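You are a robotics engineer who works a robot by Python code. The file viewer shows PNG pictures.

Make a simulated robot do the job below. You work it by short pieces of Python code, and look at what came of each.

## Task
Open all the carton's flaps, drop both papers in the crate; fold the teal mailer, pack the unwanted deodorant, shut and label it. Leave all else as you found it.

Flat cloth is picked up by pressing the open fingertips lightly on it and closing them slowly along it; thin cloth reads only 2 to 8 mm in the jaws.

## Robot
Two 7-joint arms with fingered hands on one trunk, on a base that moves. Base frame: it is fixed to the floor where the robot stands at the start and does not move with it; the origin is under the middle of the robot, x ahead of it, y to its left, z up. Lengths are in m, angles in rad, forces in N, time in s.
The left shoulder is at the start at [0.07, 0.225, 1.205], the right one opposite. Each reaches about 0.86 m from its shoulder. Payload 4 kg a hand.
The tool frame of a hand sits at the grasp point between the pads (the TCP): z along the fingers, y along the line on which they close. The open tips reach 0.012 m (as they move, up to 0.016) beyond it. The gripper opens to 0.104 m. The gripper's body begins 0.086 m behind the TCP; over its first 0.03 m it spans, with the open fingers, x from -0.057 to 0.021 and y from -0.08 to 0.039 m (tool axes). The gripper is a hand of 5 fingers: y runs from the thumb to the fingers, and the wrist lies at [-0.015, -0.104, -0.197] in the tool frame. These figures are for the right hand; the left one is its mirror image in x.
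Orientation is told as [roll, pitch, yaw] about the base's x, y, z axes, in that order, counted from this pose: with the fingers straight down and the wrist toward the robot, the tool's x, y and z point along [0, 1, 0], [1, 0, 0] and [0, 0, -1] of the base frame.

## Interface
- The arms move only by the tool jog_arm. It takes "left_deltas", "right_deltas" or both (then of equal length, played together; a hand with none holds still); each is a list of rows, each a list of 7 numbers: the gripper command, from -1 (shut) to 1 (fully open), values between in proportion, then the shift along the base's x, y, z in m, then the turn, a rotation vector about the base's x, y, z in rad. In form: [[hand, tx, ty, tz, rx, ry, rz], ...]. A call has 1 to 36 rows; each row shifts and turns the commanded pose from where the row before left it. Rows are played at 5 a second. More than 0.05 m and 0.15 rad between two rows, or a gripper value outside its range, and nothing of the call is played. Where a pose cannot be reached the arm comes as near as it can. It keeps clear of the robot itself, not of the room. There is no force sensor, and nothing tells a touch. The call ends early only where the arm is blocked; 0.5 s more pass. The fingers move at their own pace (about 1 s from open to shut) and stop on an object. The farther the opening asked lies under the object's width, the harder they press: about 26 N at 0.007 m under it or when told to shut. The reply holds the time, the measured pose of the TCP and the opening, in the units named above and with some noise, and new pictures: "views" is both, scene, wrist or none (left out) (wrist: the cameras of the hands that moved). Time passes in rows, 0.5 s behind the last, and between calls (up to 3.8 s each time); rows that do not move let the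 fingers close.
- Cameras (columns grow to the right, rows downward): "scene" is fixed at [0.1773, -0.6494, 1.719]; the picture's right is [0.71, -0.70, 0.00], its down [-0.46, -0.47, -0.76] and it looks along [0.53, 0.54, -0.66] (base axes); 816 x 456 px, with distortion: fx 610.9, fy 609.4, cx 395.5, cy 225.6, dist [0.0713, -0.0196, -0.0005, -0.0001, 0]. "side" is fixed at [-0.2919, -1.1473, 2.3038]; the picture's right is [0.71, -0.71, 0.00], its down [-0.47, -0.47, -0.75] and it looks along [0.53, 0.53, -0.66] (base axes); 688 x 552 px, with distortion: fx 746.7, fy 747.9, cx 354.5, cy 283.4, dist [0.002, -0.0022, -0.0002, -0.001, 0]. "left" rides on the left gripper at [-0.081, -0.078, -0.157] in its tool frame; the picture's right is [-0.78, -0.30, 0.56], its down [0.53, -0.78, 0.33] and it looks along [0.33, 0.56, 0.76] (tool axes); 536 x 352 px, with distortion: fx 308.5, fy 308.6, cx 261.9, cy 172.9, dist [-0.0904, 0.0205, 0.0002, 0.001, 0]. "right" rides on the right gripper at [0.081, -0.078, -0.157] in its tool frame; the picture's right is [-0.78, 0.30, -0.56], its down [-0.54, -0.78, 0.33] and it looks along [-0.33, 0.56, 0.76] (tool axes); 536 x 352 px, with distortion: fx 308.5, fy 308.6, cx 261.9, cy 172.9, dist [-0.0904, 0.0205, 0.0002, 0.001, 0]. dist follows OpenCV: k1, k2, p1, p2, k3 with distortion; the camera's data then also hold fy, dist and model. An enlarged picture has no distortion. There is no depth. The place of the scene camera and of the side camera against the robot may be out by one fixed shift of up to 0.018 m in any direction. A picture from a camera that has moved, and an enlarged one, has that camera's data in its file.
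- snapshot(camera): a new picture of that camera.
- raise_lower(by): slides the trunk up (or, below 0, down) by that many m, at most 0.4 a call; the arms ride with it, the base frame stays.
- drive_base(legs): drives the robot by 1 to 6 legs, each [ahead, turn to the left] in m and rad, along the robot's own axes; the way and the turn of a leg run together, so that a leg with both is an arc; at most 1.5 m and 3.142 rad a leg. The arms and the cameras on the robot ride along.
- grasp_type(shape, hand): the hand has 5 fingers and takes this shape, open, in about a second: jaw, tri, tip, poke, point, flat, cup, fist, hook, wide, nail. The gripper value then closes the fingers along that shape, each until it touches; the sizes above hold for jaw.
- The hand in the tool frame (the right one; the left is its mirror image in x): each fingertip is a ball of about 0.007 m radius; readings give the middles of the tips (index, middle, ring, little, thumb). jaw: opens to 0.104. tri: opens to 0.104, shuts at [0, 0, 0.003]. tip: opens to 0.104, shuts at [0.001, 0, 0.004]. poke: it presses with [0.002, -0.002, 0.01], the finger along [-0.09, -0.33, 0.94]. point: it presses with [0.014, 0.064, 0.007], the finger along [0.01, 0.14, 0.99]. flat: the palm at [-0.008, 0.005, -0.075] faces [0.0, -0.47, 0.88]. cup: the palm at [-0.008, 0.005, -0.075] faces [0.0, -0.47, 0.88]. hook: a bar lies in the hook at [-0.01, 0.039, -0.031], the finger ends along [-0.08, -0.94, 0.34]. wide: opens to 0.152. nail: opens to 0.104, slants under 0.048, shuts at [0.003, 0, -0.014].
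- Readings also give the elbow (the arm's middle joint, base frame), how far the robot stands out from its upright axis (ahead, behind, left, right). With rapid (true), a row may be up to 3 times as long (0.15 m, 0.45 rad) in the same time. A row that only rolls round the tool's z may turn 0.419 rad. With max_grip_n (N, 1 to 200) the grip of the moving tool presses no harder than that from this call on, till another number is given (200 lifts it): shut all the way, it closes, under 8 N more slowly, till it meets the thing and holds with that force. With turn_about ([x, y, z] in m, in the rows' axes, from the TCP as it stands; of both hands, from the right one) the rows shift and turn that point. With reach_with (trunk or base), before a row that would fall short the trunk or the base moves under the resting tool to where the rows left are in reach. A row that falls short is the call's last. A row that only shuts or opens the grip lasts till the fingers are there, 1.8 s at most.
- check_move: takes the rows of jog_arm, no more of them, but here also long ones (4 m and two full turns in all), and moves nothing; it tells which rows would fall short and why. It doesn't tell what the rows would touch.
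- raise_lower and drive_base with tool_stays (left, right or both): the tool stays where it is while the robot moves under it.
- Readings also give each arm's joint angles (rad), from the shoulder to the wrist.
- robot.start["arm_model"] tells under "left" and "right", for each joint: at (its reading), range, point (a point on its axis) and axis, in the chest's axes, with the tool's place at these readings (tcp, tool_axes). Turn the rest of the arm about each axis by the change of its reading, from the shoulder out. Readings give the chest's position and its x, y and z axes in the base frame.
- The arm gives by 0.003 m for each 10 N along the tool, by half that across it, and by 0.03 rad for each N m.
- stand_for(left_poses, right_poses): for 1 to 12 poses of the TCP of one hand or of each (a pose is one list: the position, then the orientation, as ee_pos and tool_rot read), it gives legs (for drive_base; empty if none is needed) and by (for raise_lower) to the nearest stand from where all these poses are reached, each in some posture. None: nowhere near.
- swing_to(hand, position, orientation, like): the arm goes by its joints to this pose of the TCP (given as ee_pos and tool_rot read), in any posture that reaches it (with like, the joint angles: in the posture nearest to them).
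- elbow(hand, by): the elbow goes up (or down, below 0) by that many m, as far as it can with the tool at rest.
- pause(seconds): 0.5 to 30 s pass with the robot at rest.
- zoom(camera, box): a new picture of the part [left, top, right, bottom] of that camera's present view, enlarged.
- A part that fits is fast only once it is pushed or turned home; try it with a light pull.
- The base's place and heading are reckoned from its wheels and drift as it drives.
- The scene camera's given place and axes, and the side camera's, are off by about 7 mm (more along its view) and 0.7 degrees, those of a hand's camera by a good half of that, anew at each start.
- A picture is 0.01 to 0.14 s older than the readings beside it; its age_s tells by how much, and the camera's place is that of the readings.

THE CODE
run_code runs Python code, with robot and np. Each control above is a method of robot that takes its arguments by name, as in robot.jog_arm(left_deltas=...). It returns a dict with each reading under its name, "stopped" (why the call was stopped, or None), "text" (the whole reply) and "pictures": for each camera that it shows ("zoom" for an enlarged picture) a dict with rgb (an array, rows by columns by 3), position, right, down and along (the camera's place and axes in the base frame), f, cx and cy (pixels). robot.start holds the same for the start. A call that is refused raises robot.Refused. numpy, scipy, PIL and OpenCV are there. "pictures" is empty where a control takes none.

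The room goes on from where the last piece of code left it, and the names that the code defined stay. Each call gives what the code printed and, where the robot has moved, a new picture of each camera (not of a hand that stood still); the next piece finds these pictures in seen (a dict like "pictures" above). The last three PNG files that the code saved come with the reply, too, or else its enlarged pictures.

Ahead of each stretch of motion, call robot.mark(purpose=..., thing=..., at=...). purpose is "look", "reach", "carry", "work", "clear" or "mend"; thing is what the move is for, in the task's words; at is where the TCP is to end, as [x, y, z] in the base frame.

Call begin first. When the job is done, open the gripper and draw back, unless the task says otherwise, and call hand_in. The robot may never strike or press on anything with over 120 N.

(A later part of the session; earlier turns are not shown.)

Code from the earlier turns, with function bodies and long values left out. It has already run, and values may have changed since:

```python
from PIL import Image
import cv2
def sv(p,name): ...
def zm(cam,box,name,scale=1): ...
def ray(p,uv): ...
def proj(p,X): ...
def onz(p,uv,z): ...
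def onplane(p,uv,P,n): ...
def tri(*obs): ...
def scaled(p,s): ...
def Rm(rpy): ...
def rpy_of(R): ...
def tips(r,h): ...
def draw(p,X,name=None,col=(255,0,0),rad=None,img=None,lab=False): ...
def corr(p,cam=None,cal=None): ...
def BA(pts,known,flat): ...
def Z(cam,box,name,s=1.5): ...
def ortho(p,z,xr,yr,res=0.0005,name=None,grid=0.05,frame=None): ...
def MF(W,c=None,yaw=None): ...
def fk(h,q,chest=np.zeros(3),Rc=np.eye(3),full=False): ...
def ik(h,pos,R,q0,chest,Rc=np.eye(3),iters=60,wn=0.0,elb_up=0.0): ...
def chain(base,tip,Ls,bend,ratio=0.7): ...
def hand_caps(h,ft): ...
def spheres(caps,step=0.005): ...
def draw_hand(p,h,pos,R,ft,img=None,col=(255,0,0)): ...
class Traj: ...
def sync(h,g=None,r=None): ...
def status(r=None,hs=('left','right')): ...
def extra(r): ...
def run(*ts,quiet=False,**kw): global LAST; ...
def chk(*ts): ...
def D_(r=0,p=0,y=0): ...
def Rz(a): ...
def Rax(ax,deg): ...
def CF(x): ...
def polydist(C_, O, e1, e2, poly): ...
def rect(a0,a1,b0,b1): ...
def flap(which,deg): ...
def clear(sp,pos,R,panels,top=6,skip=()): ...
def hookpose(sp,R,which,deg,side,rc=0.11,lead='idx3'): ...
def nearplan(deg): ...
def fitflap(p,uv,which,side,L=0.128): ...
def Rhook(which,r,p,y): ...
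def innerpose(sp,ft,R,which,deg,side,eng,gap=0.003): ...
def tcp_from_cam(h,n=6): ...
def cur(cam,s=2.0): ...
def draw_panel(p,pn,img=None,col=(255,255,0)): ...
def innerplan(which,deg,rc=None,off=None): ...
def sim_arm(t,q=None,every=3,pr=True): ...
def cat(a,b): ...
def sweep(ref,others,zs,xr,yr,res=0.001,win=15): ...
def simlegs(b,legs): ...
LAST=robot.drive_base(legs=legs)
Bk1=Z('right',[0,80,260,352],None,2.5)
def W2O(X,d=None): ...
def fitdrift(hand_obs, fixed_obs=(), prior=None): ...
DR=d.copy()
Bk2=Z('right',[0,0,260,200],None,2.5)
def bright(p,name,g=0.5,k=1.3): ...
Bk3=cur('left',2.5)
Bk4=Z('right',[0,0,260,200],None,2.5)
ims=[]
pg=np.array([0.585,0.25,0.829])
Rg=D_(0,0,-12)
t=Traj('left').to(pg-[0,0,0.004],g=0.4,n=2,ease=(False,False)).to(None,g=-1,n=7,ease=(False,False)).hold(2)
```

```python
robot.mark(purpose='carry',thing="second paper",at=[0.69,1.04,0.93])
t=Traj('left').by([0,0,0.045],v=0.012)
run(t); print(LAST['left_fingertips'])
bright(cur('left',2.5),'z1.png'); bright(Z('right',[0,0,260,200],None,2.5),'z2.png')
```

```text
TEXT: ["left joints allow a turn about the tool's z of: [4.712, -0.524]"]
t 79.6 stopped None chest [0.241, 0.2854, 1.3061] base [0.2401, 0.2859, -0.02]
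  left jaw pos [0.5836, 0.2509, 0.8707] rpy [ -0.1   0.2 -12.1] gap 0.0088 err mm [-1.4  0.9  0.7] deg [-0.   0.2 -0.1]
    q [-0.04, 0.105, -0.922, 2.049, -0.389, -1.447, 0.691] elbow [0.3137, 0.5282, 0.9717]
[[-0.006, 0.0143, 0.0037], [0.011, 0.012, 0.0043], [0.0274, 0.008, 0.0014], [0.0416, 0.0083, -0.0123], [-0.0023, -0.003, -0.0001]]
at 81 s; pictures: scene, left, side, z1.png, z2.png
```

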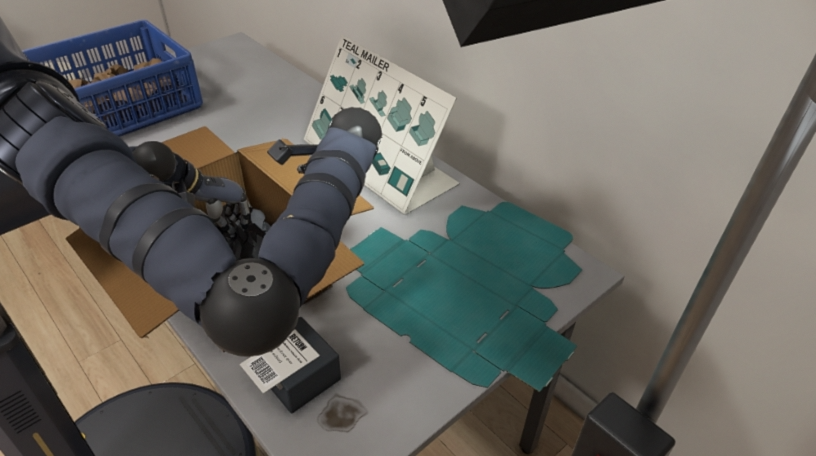

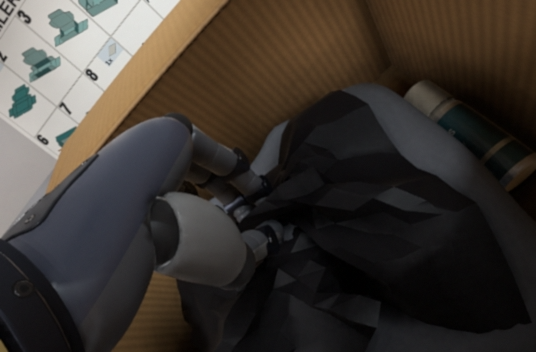

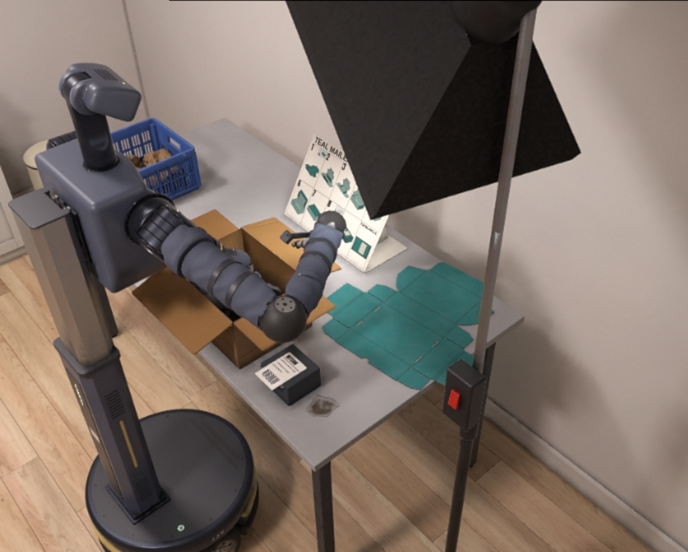

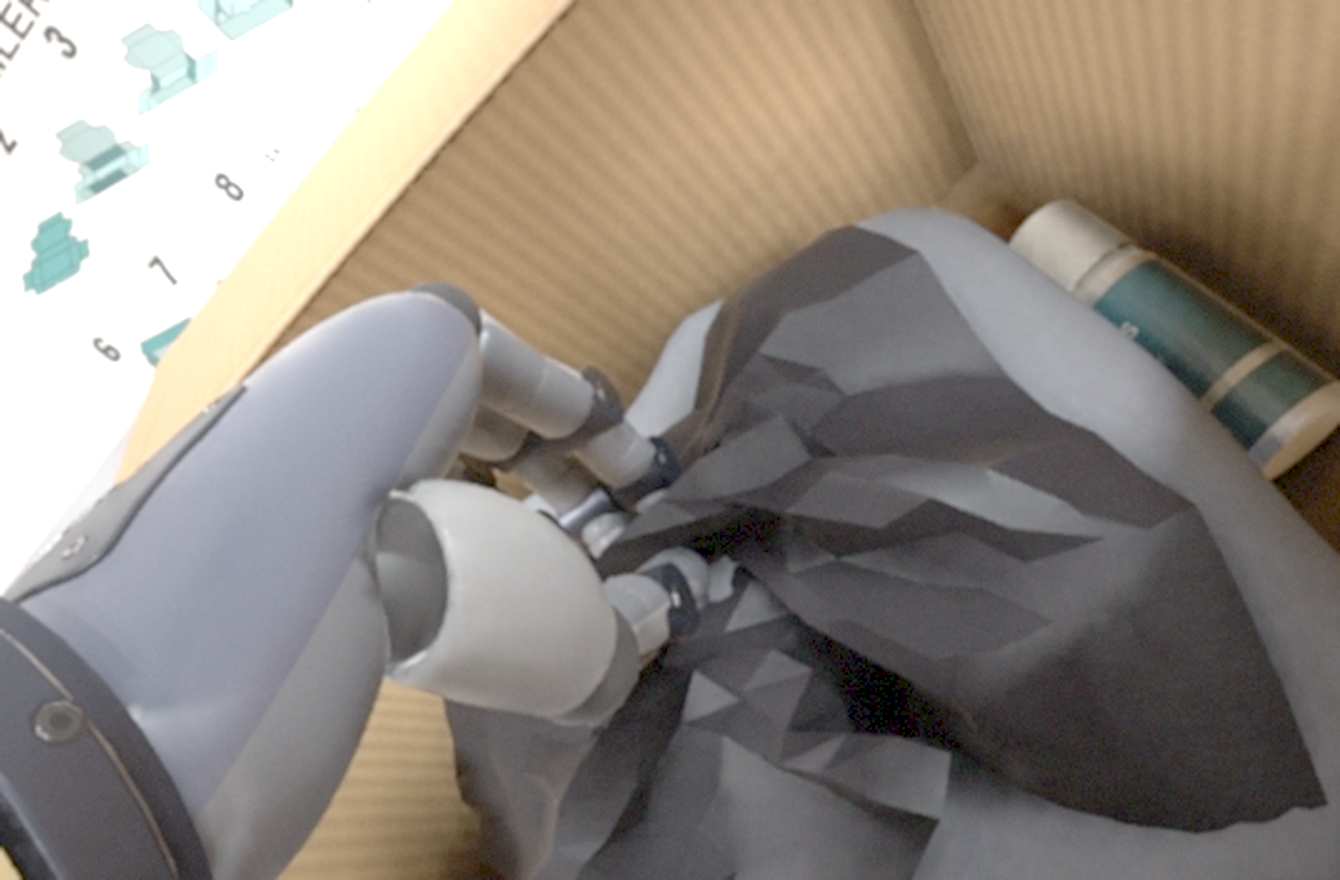

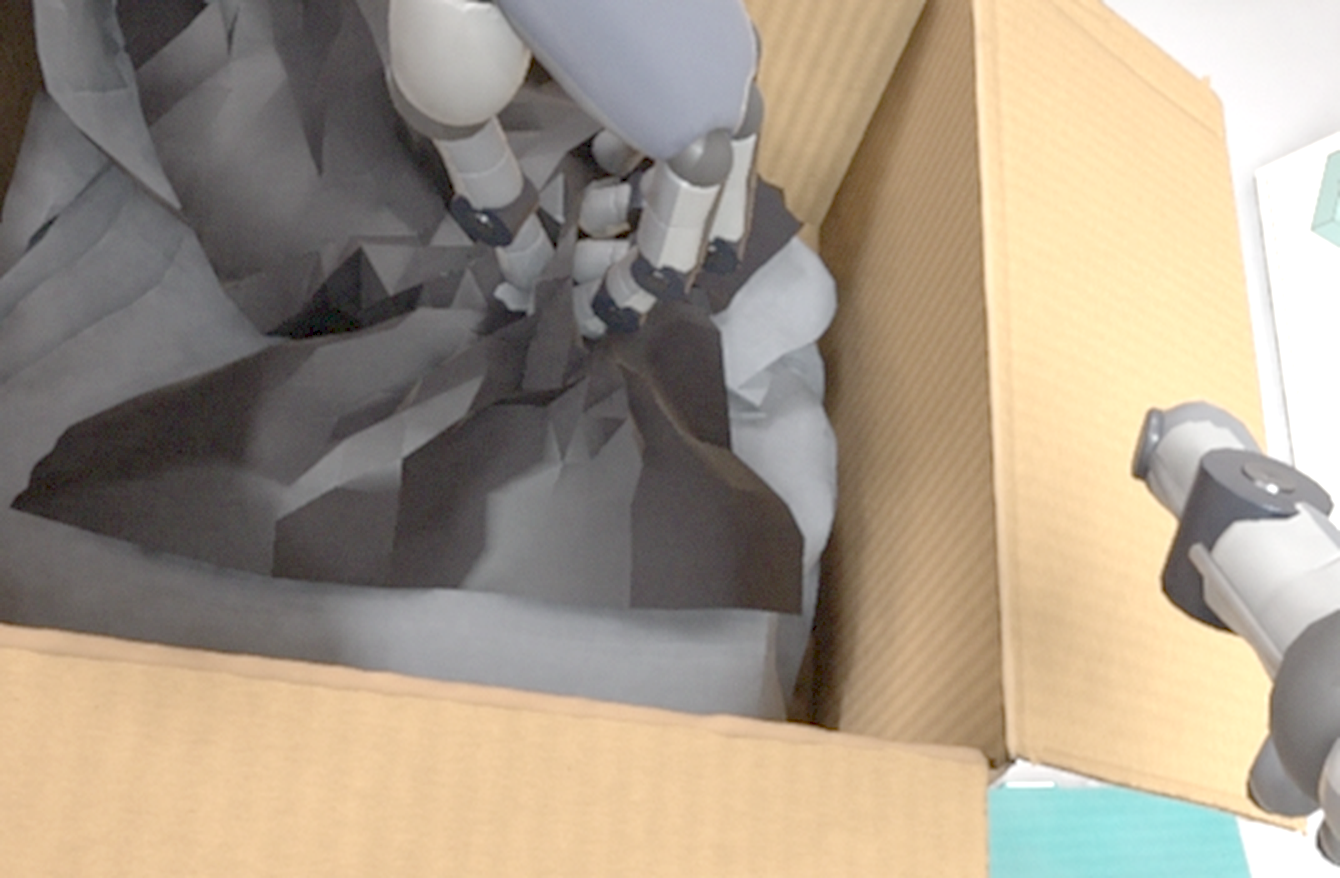

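```python
t=Traj('left').via([([0.587,0.255,0.99],None),([0.61,0.30,1.10],D_(0,0,-12))],v=0.025)
run(t)
bright(cur('left',2.5),'z1.png',0.7,1.2); bright(Z('right',[0,0,260,200],None,2.5),'z2.png',0.7,1.2); Z('scene',[80,0,330,260],'z3.png',1.5)
```

```text
TEXT: ["left joints allow a turn about the tool's z of: [4.538, -1.222]"]
t 85.1 stopped None chest [0.2416, 0.2854, 1.3033] base [0.2401, 0.2859, -0.02]
  left jaw pos [0.6108, 0.2992, 1.1] rpy [ -0.1   0.1 -12.1] gap 0.0034 err mm [ 0.8 -0.8  0. ] deg [-0.   0.1 -0.1]
    q [1.62, 0.435, -1.639, 2.429, 0.934, -1.655, 1.796] elbow [0.623, 0.6223, 1.3159]
at 88 s; pictures: scene, left, side, z1.png, z2.png, z3.png
```

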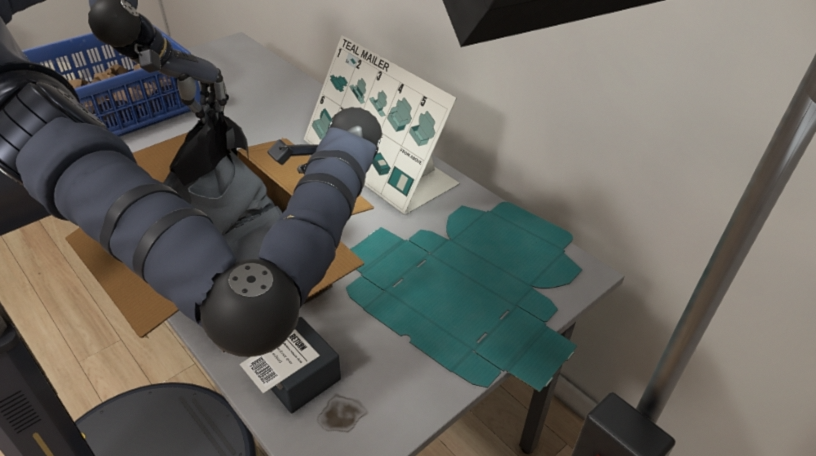

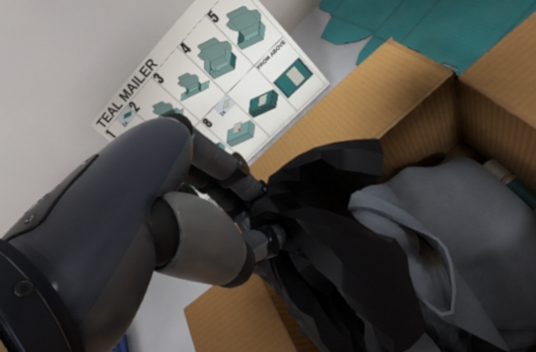

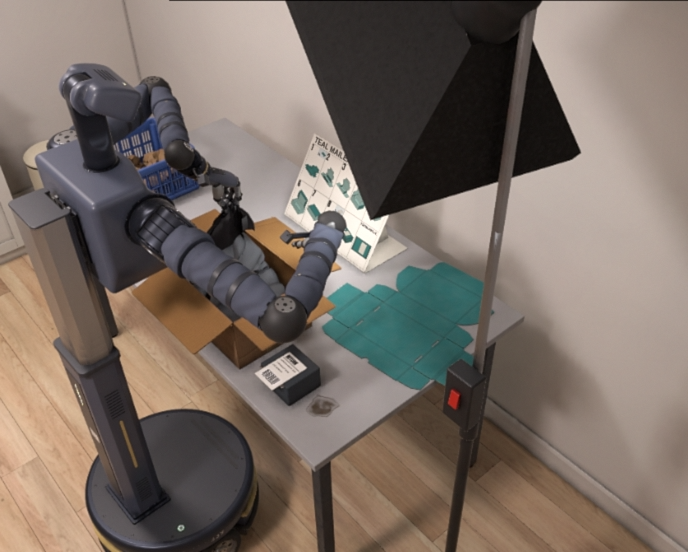

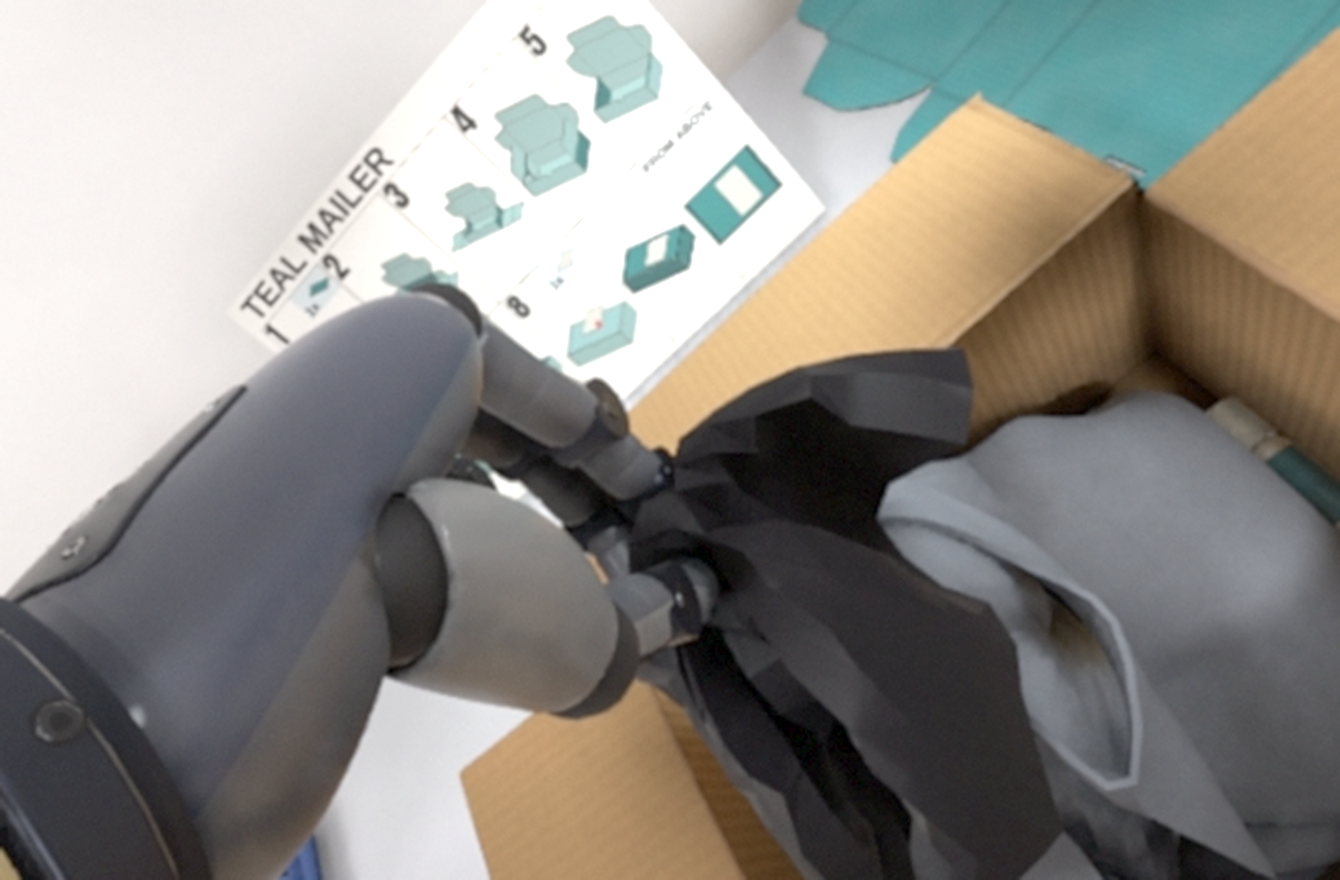

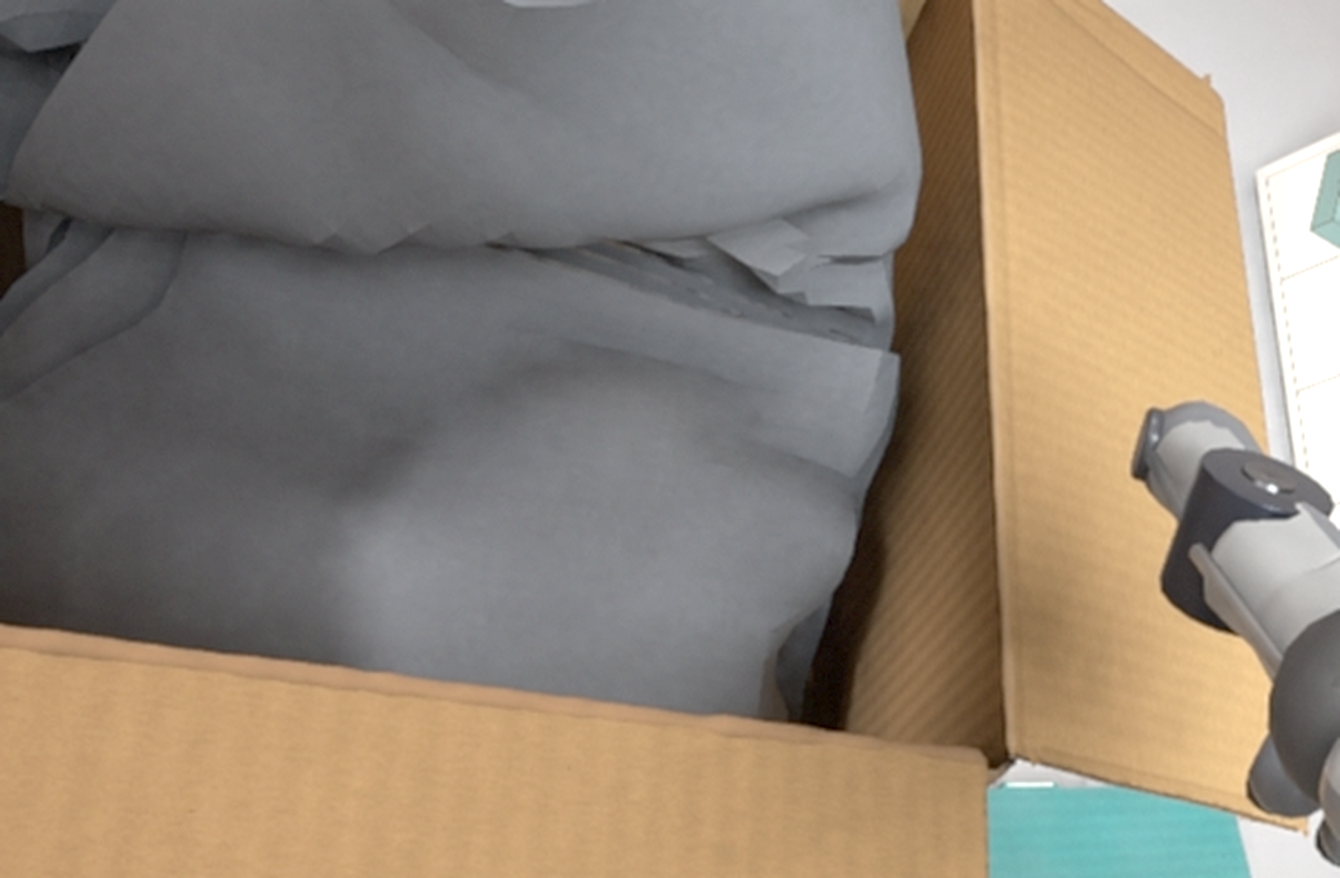

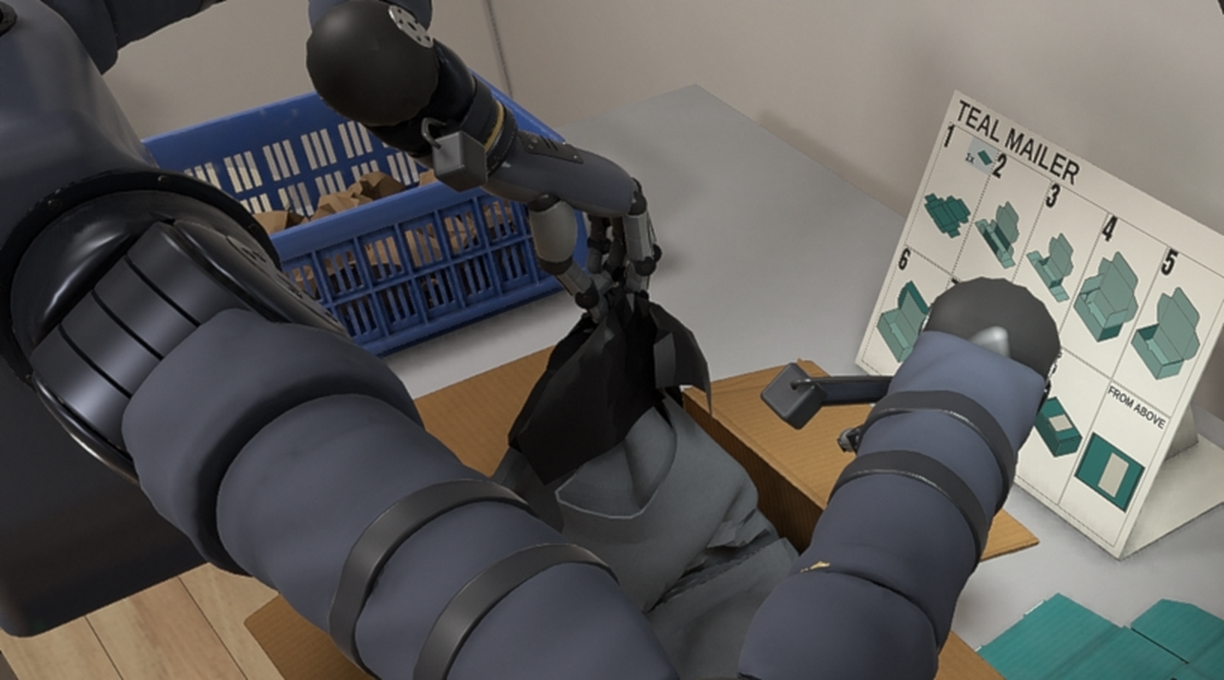

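```python
robot.mark(purpose='mend',thing="garment pinched with the second paper: lay it back",at=[0.588,0.33,0.95])
t=Traj('left').via([([0.595,0.345,1.03],None),([0.588,0.335,0.95],D_(0,0,-12))],v=0.02)
chk(t); run(t)
bright(cur('left',2.5),'z1.png',0.7,1.2); bright(Z('right',[0,0,260,200],None,2.5),'z2.png',0.7,1.2); bright(Z('scene',[130,80,330,260],None,1.5),'z3.png',0.7,1.2)
```

```text
check(10 rows, step 1): every row is in reach
left fingertips at the last pose, as now bent (base frame): [[0.597, 0.327, 0.946], [0.596, 0.344, 0.947], [0.596, 0.361, 0.95], [0.601, 0.374, 0.962], [0.581, 0.335, 0.948]]
TEXT: ["left joints allow a turn about the tool's z of: [1.396, -1.222]"]
t 90.5 stopped None chest [0.2413, 0.2855, 1.3033] base [0.2401, 0.2859, -0.02]
  left jaw pos [0.5887, 0.334, 0.9491] rpy [  0.1   0.1 -12.1] gap 0.0014 err mm [ 0.7 -1.  -0.9] deg [ 0.1  0.  -0.1]
    q [1.321, 0.511, -2.032, 2.393, 0.358, -1.539, 1.883] elbow [0.6047, 0.6492, 1.2232]
at 92 s; pictures: scene, left, side, z1.png, z2.png, z3.png
```

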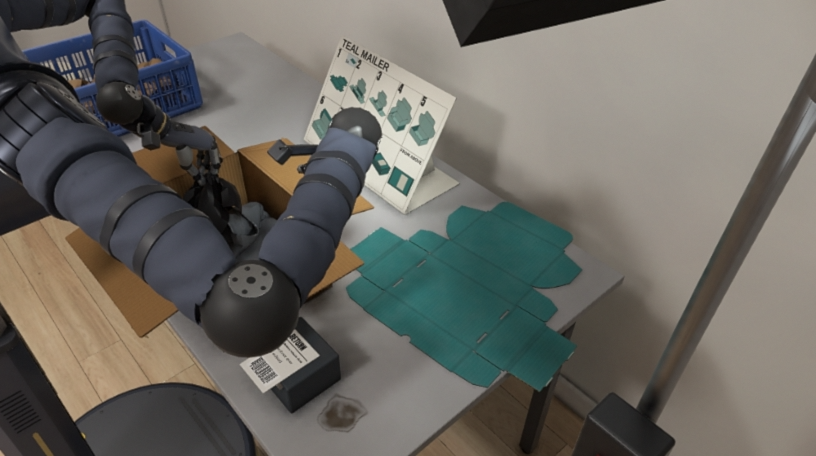

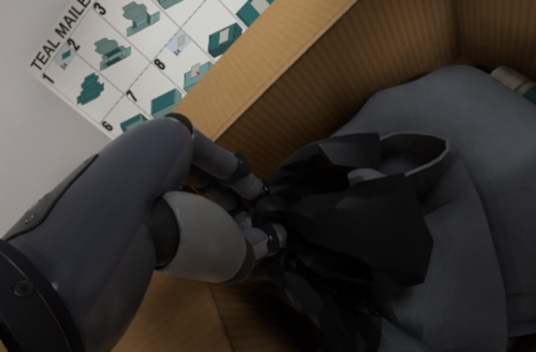

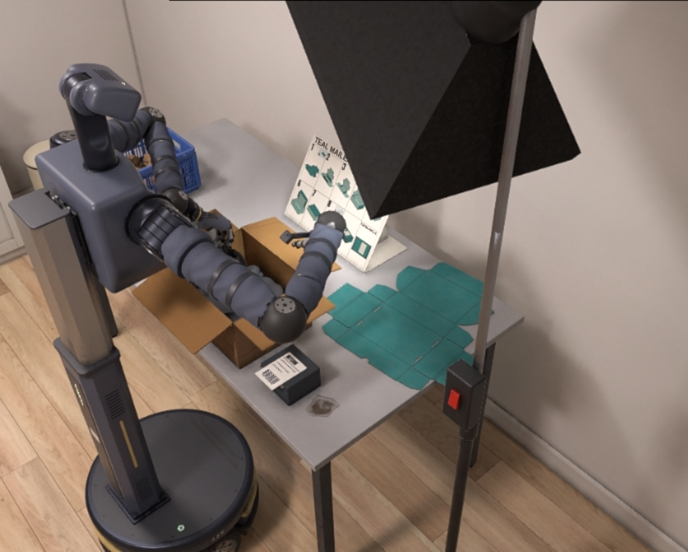

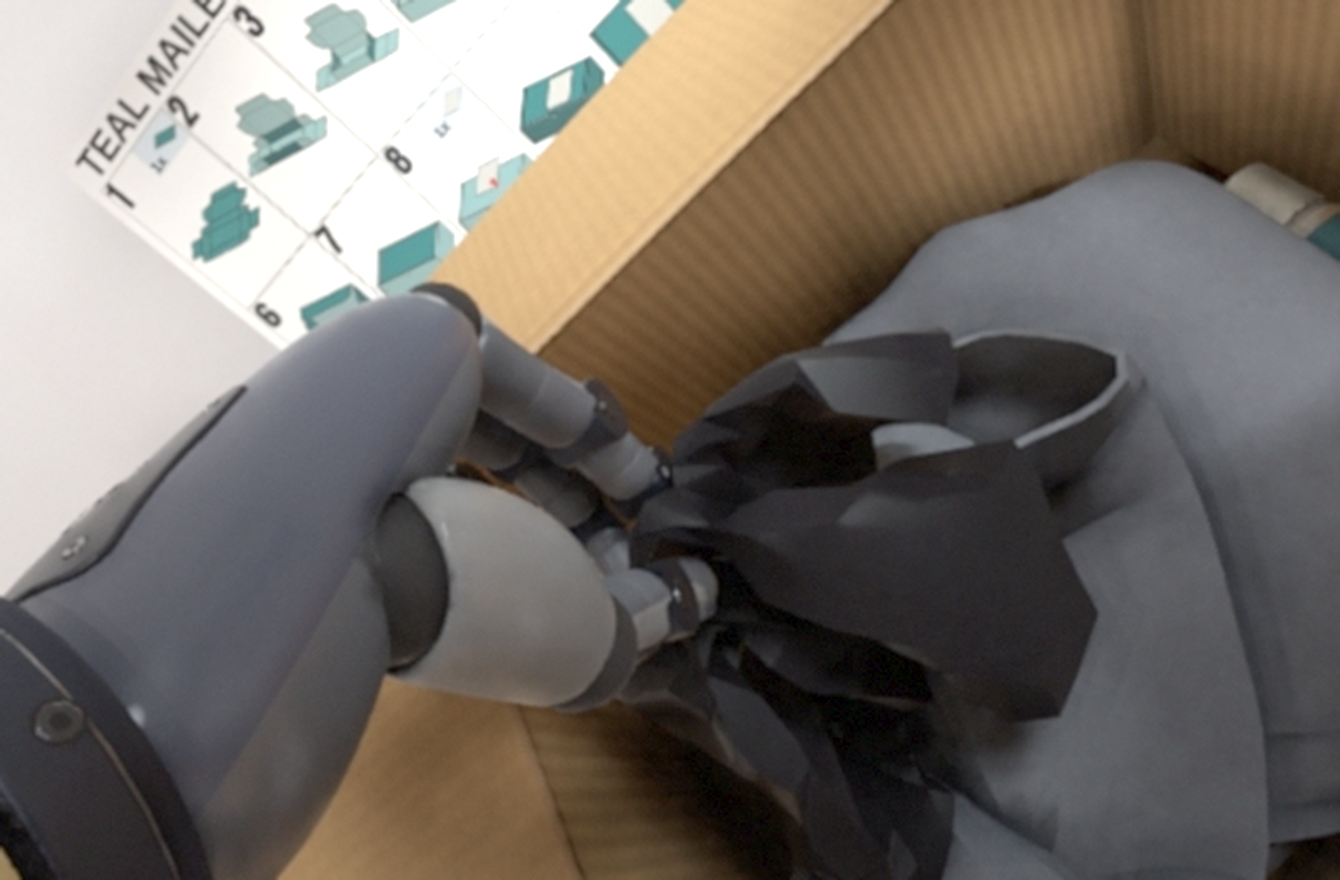

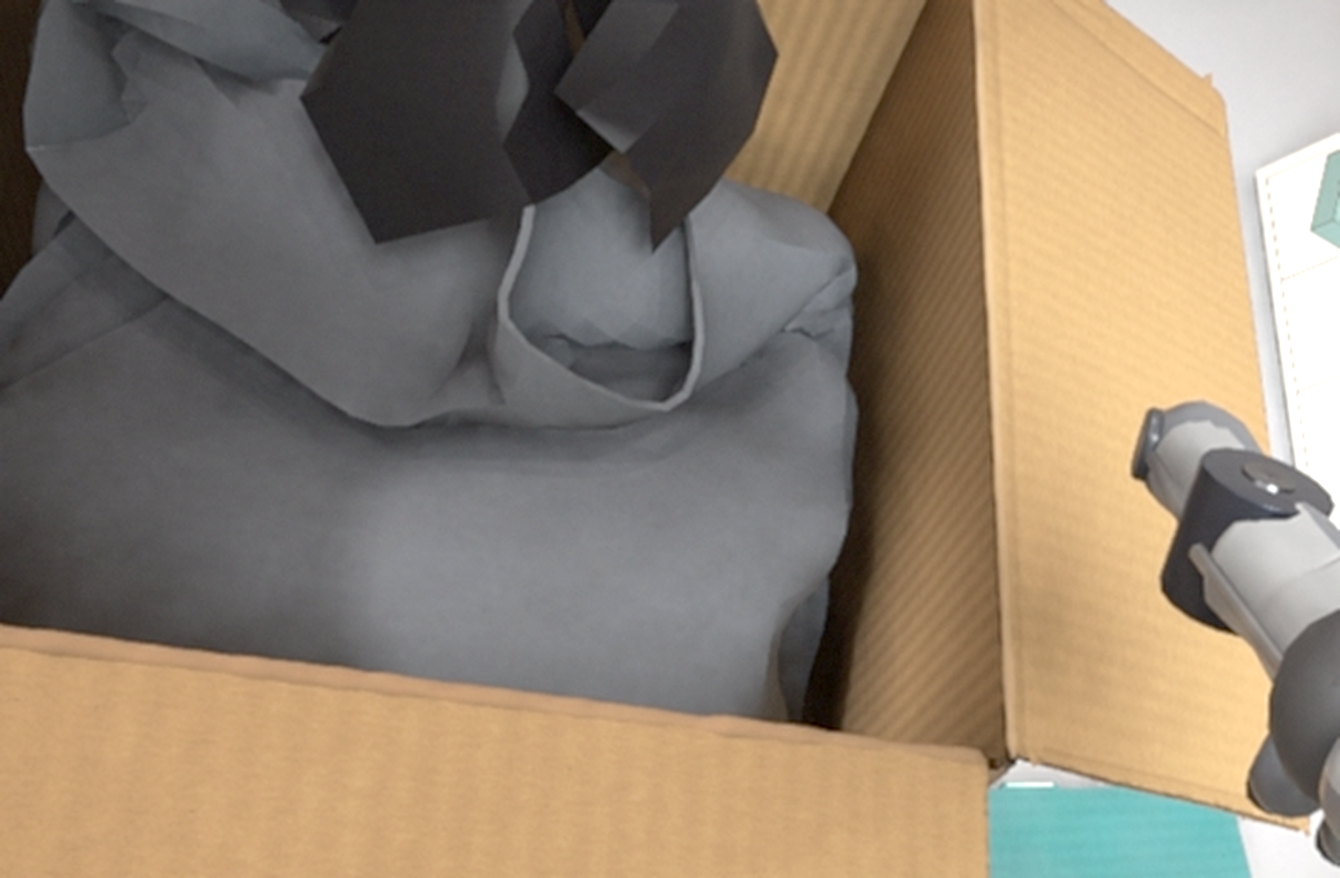

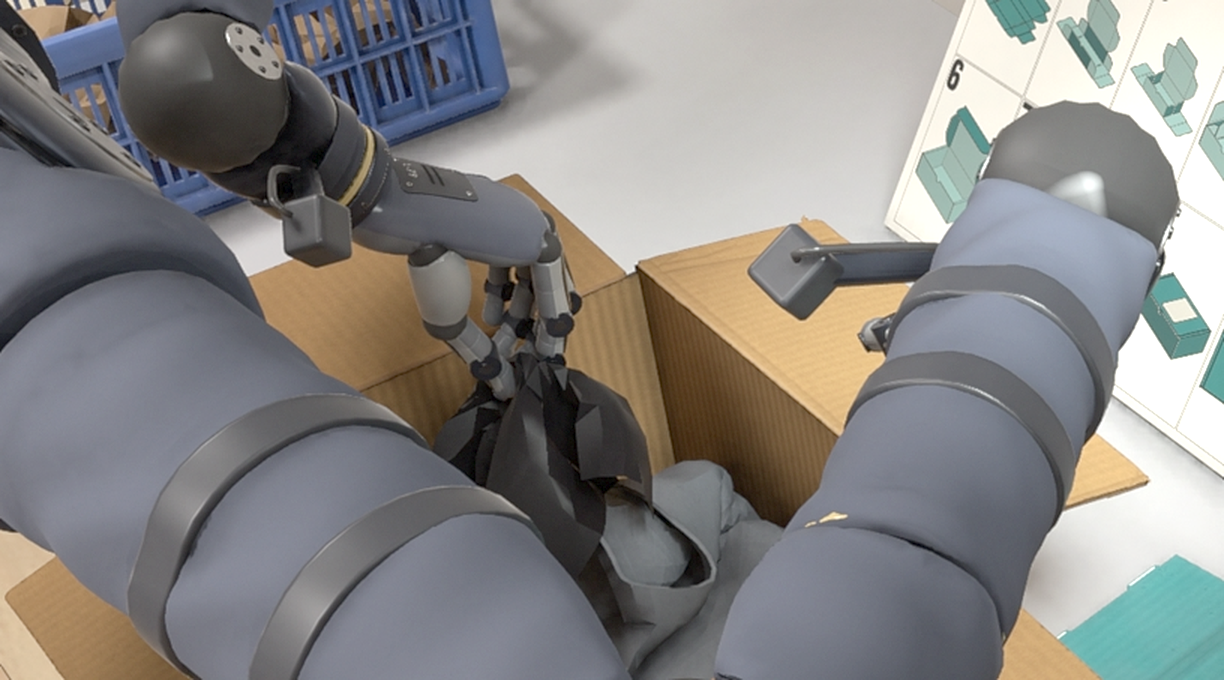

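```python
robot.mark(purpose='mend',thing="garment pinched with the second paper: lay it back",at=[0.59,0.338,0.865])
t=Traj('left').to([0.59,0.338,0.865],D_(0,0,-30),v=0.02).hold(1,g=0.3).hold(1).to([0.595,0.33,0.94],D_(0,0,-45),g=0.3,v=0.025)
chk(t); run(t)
Bk5=cur('left',2.5);bright(Bk5,'z1.png',0.6,1.3); Bk6=Z('right',[0,0,260,200],None,2.5); bright(Bk6,'z2.png',0.6,1.3); Bk7=Z('scene',[150,120,310,260],None,1.5); bright(Bk7,'z3.png',0.6,1.3)
```

```text
check(13 rows, step 1): every row is in reach
left fingertips at the last pose, as now bent (base frame): [[0.598, 0.317, 0.935], [0.607, 0.332, 0.937], [0.616, 0.348, 0.94], [0.628, 0.355, 0.952], [0.589, 0.331, 0.938]]
TEXT: ["left joints allow a turn about the tool's z of: [0.698, -1.745]"]
t 95.4 stopped None chest [0.2411, 0.2875, 1.3056] base [0.2401, 0.2859, -0.02]
  left jaw pos [0.595, 0.3272, 0.9393] rpy [ -0.2  -0.2 -45. ] gap 0.0673 err mm [ 0.  -2.8 -0.7] deg [-0.3  0.  -0. ]
    q [1.511, 0.623, -2.215, 2.33, 0.307, -0.932, 1.466] elbow [0.5955, 0.6843, 1.2797]
at 95 s; pictures: scene, left, side, z1.png, z2.png, z3.png
```

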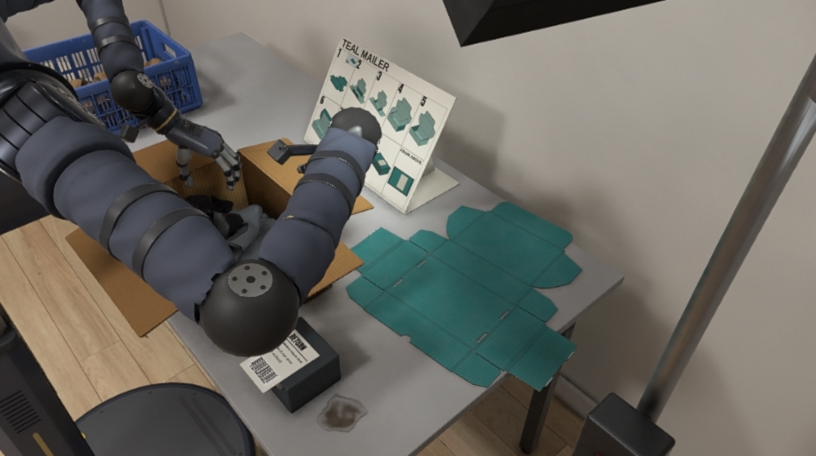

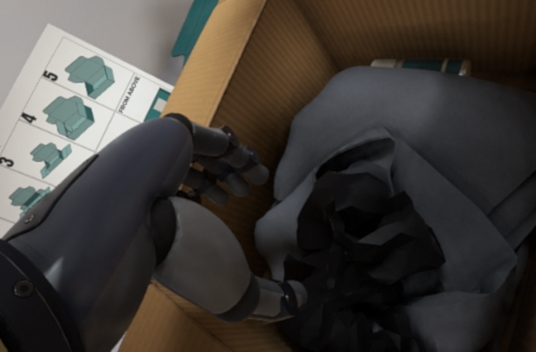

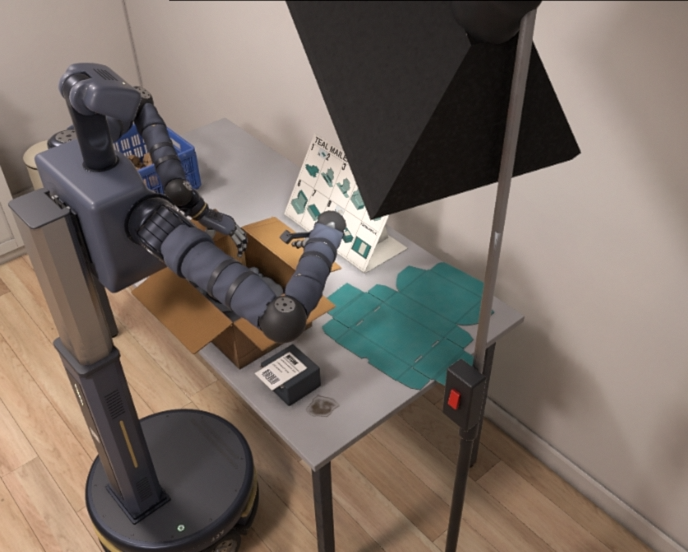

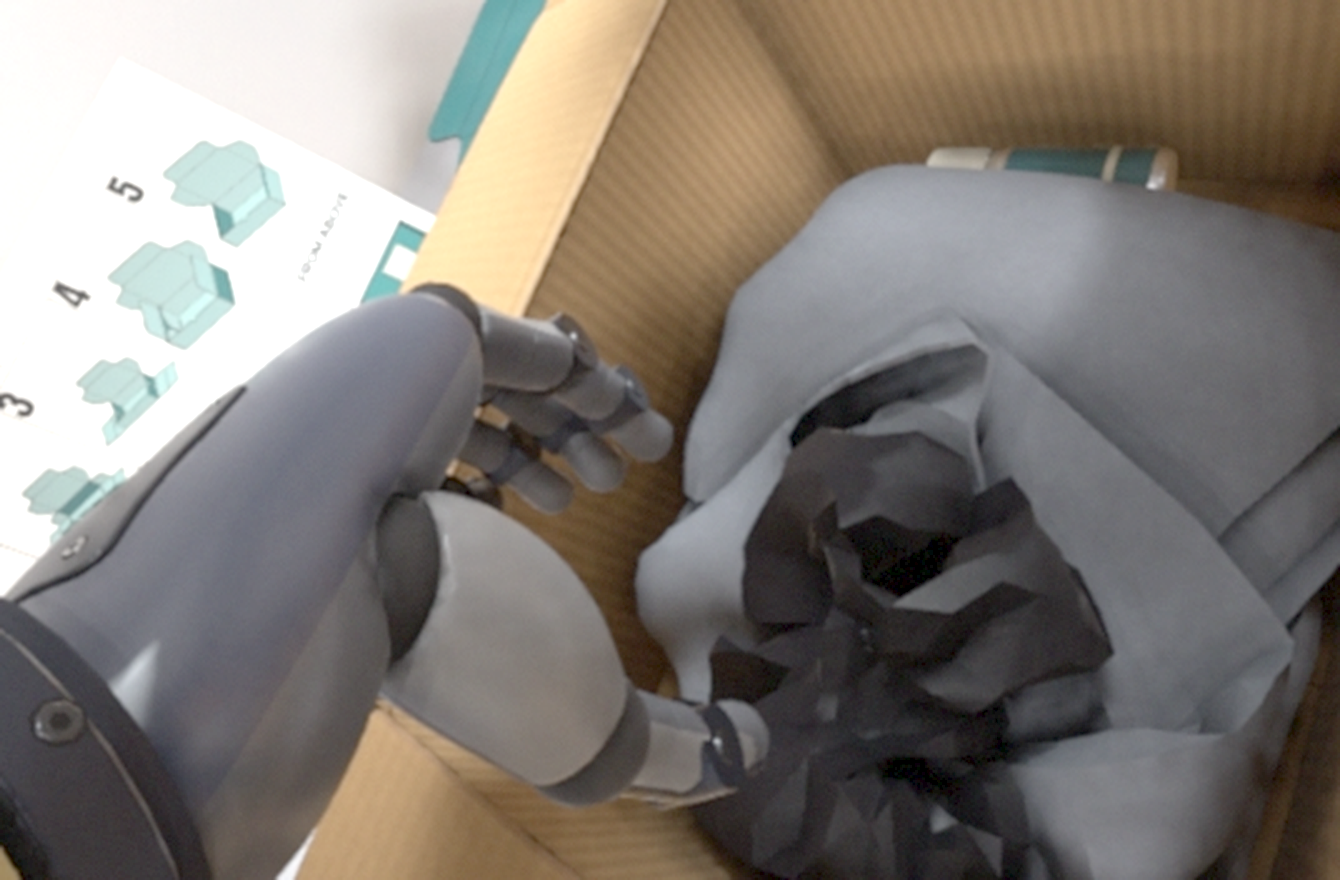

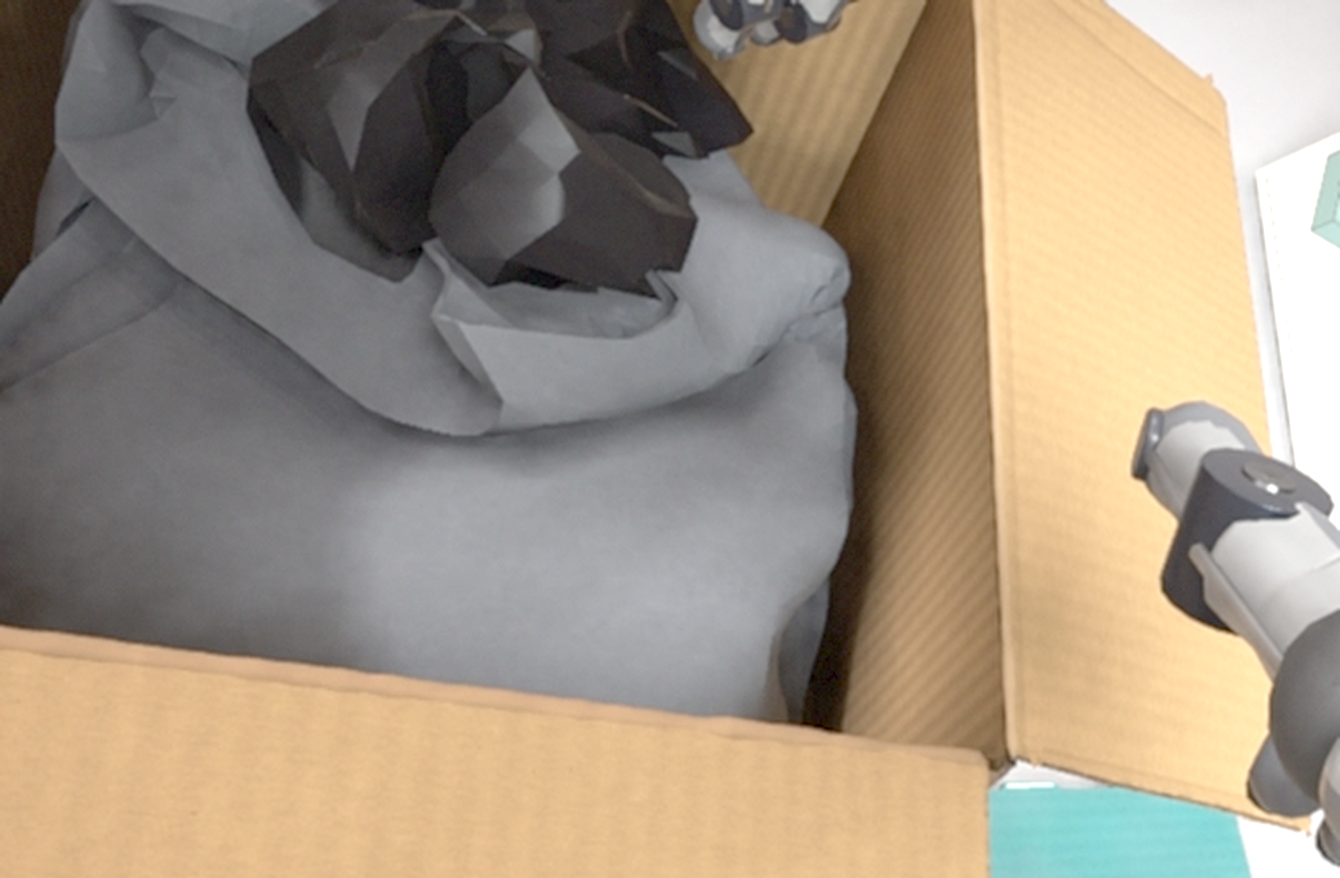

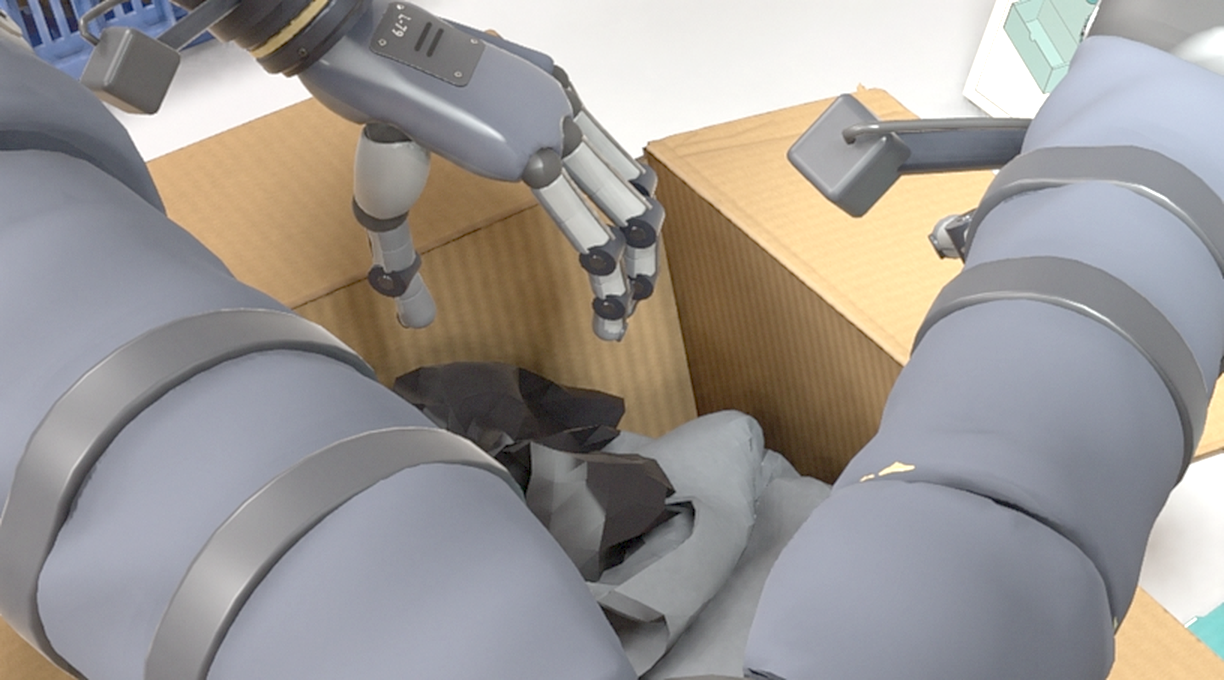

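```python
_corr0=corr
def corr(p,cam=None,cal=None):
    q=_corr0(p,cam,cal)
    if q['cam'] in('scene','side'):
        q['position']=W2O(q['position']); Rr=Rz(DR[2])
        for k in('right','down','along'): q[k]=Rr@q[k]
    return q
Bk7=corr(Bk7)
def brt(p,g=0.5,k=1.6):
    q=dict(p); q['rgb']=(np.clip((p['rgb']/255.)**g*k,0,1)*255).astype(np.uint8); return q
Bk8=Z('left',[260,140,470,352],None,2.5)
cols=[(255,0,0),(0,255,0),(0,128,255),(255,0,255),(255,255,0),(0,255,255),(255,128,0)]
def epi(p,uvs,q,zs=np.arange(0.81,0.901,0.01),img=None):
    im=q['rgb'].copy() if img is None else img
    for uv,c in zip(uvs,cols):
        X=np.array([onz(p,uv,z) for z in zs]); u=proj(q,X)
        for z,w in zip(zs,u):
            cv2.circle(im,(int(w[0]),int(w[1])),2,c,-1); cv2.putText(im,'%d'%round(z*100),(int(w[0])+3,int(w[1])),0,0.4,c,1)
    return im
uvs=[(530,68),(697,220),(752,130),(253,62),(385,250),(580,152),(460,14)]
Image.fromarray(epi(Bk6,uvs,brt(Bk8))).save('z1.png'); Image.fromarray(epi(Bk6,uvs,brt(Bk7))).save('z2.png')
```

```text
at 95 s; pictures: z1.png, z2.png
```

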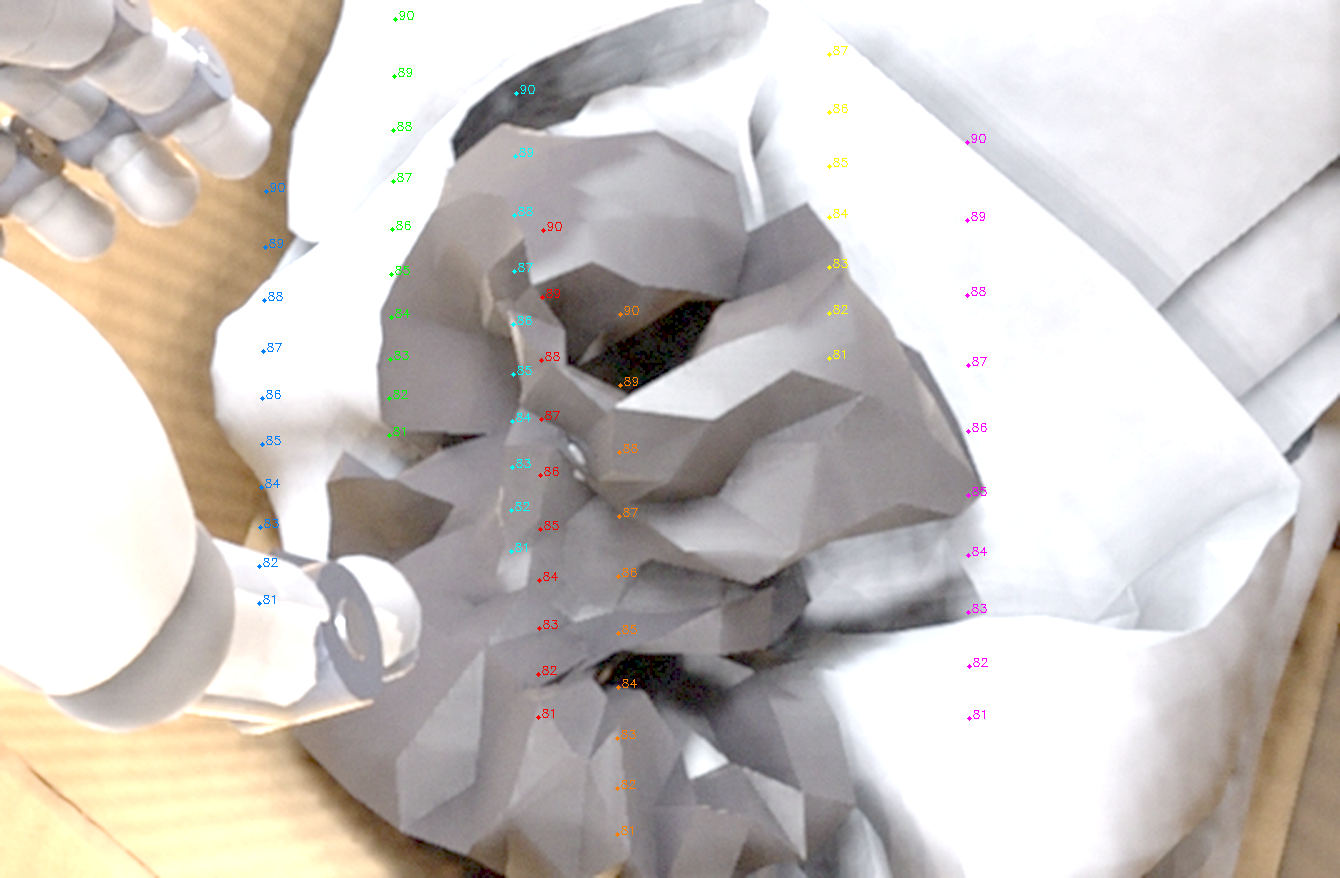

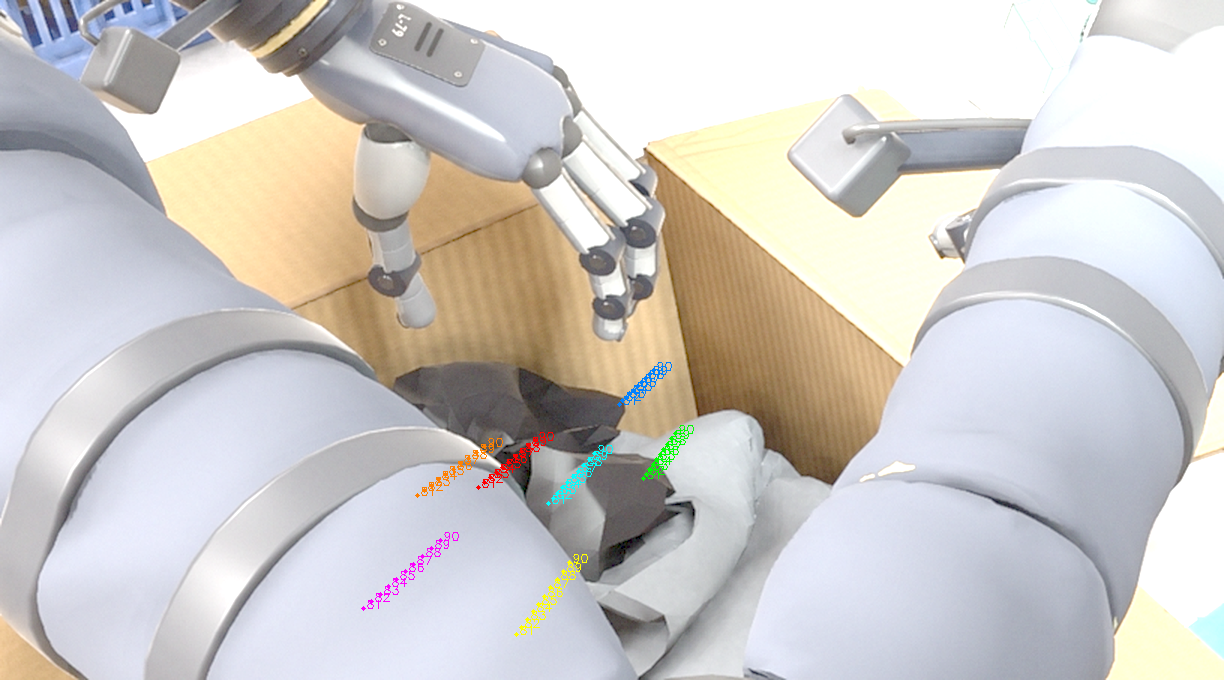

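```python
for uv,z in [((530,68),0.888),((580,152),0.875),((460,14),0.886),((253,62),0.85),((697,220),0.845)]: print(onz(Bk6,uv,z))
a=ortho(brt(Bk5,0.55,1.5),0.88,(0.5,0.68),(0.22,0.40),res=0.0003,grid=0.02); b=ortho(brt(Bk6,0.55,1.5),0.88,(0.5,0.68),(0.22,0.40),res=0.0003,grid=0.02)
Image.fromarray(np.hstack([a,b])).save('z1.png')
```

```text
[0.5745 0.3023 0.888 ]
[0.5902 0.2892 0.875 ]
[0.5561 0.3157 0.886 ]
[0.5071 0.3083 0.85  ]
[0.6309 0.3038 0.845 ]
at 95 s; pictures: z1.png
```

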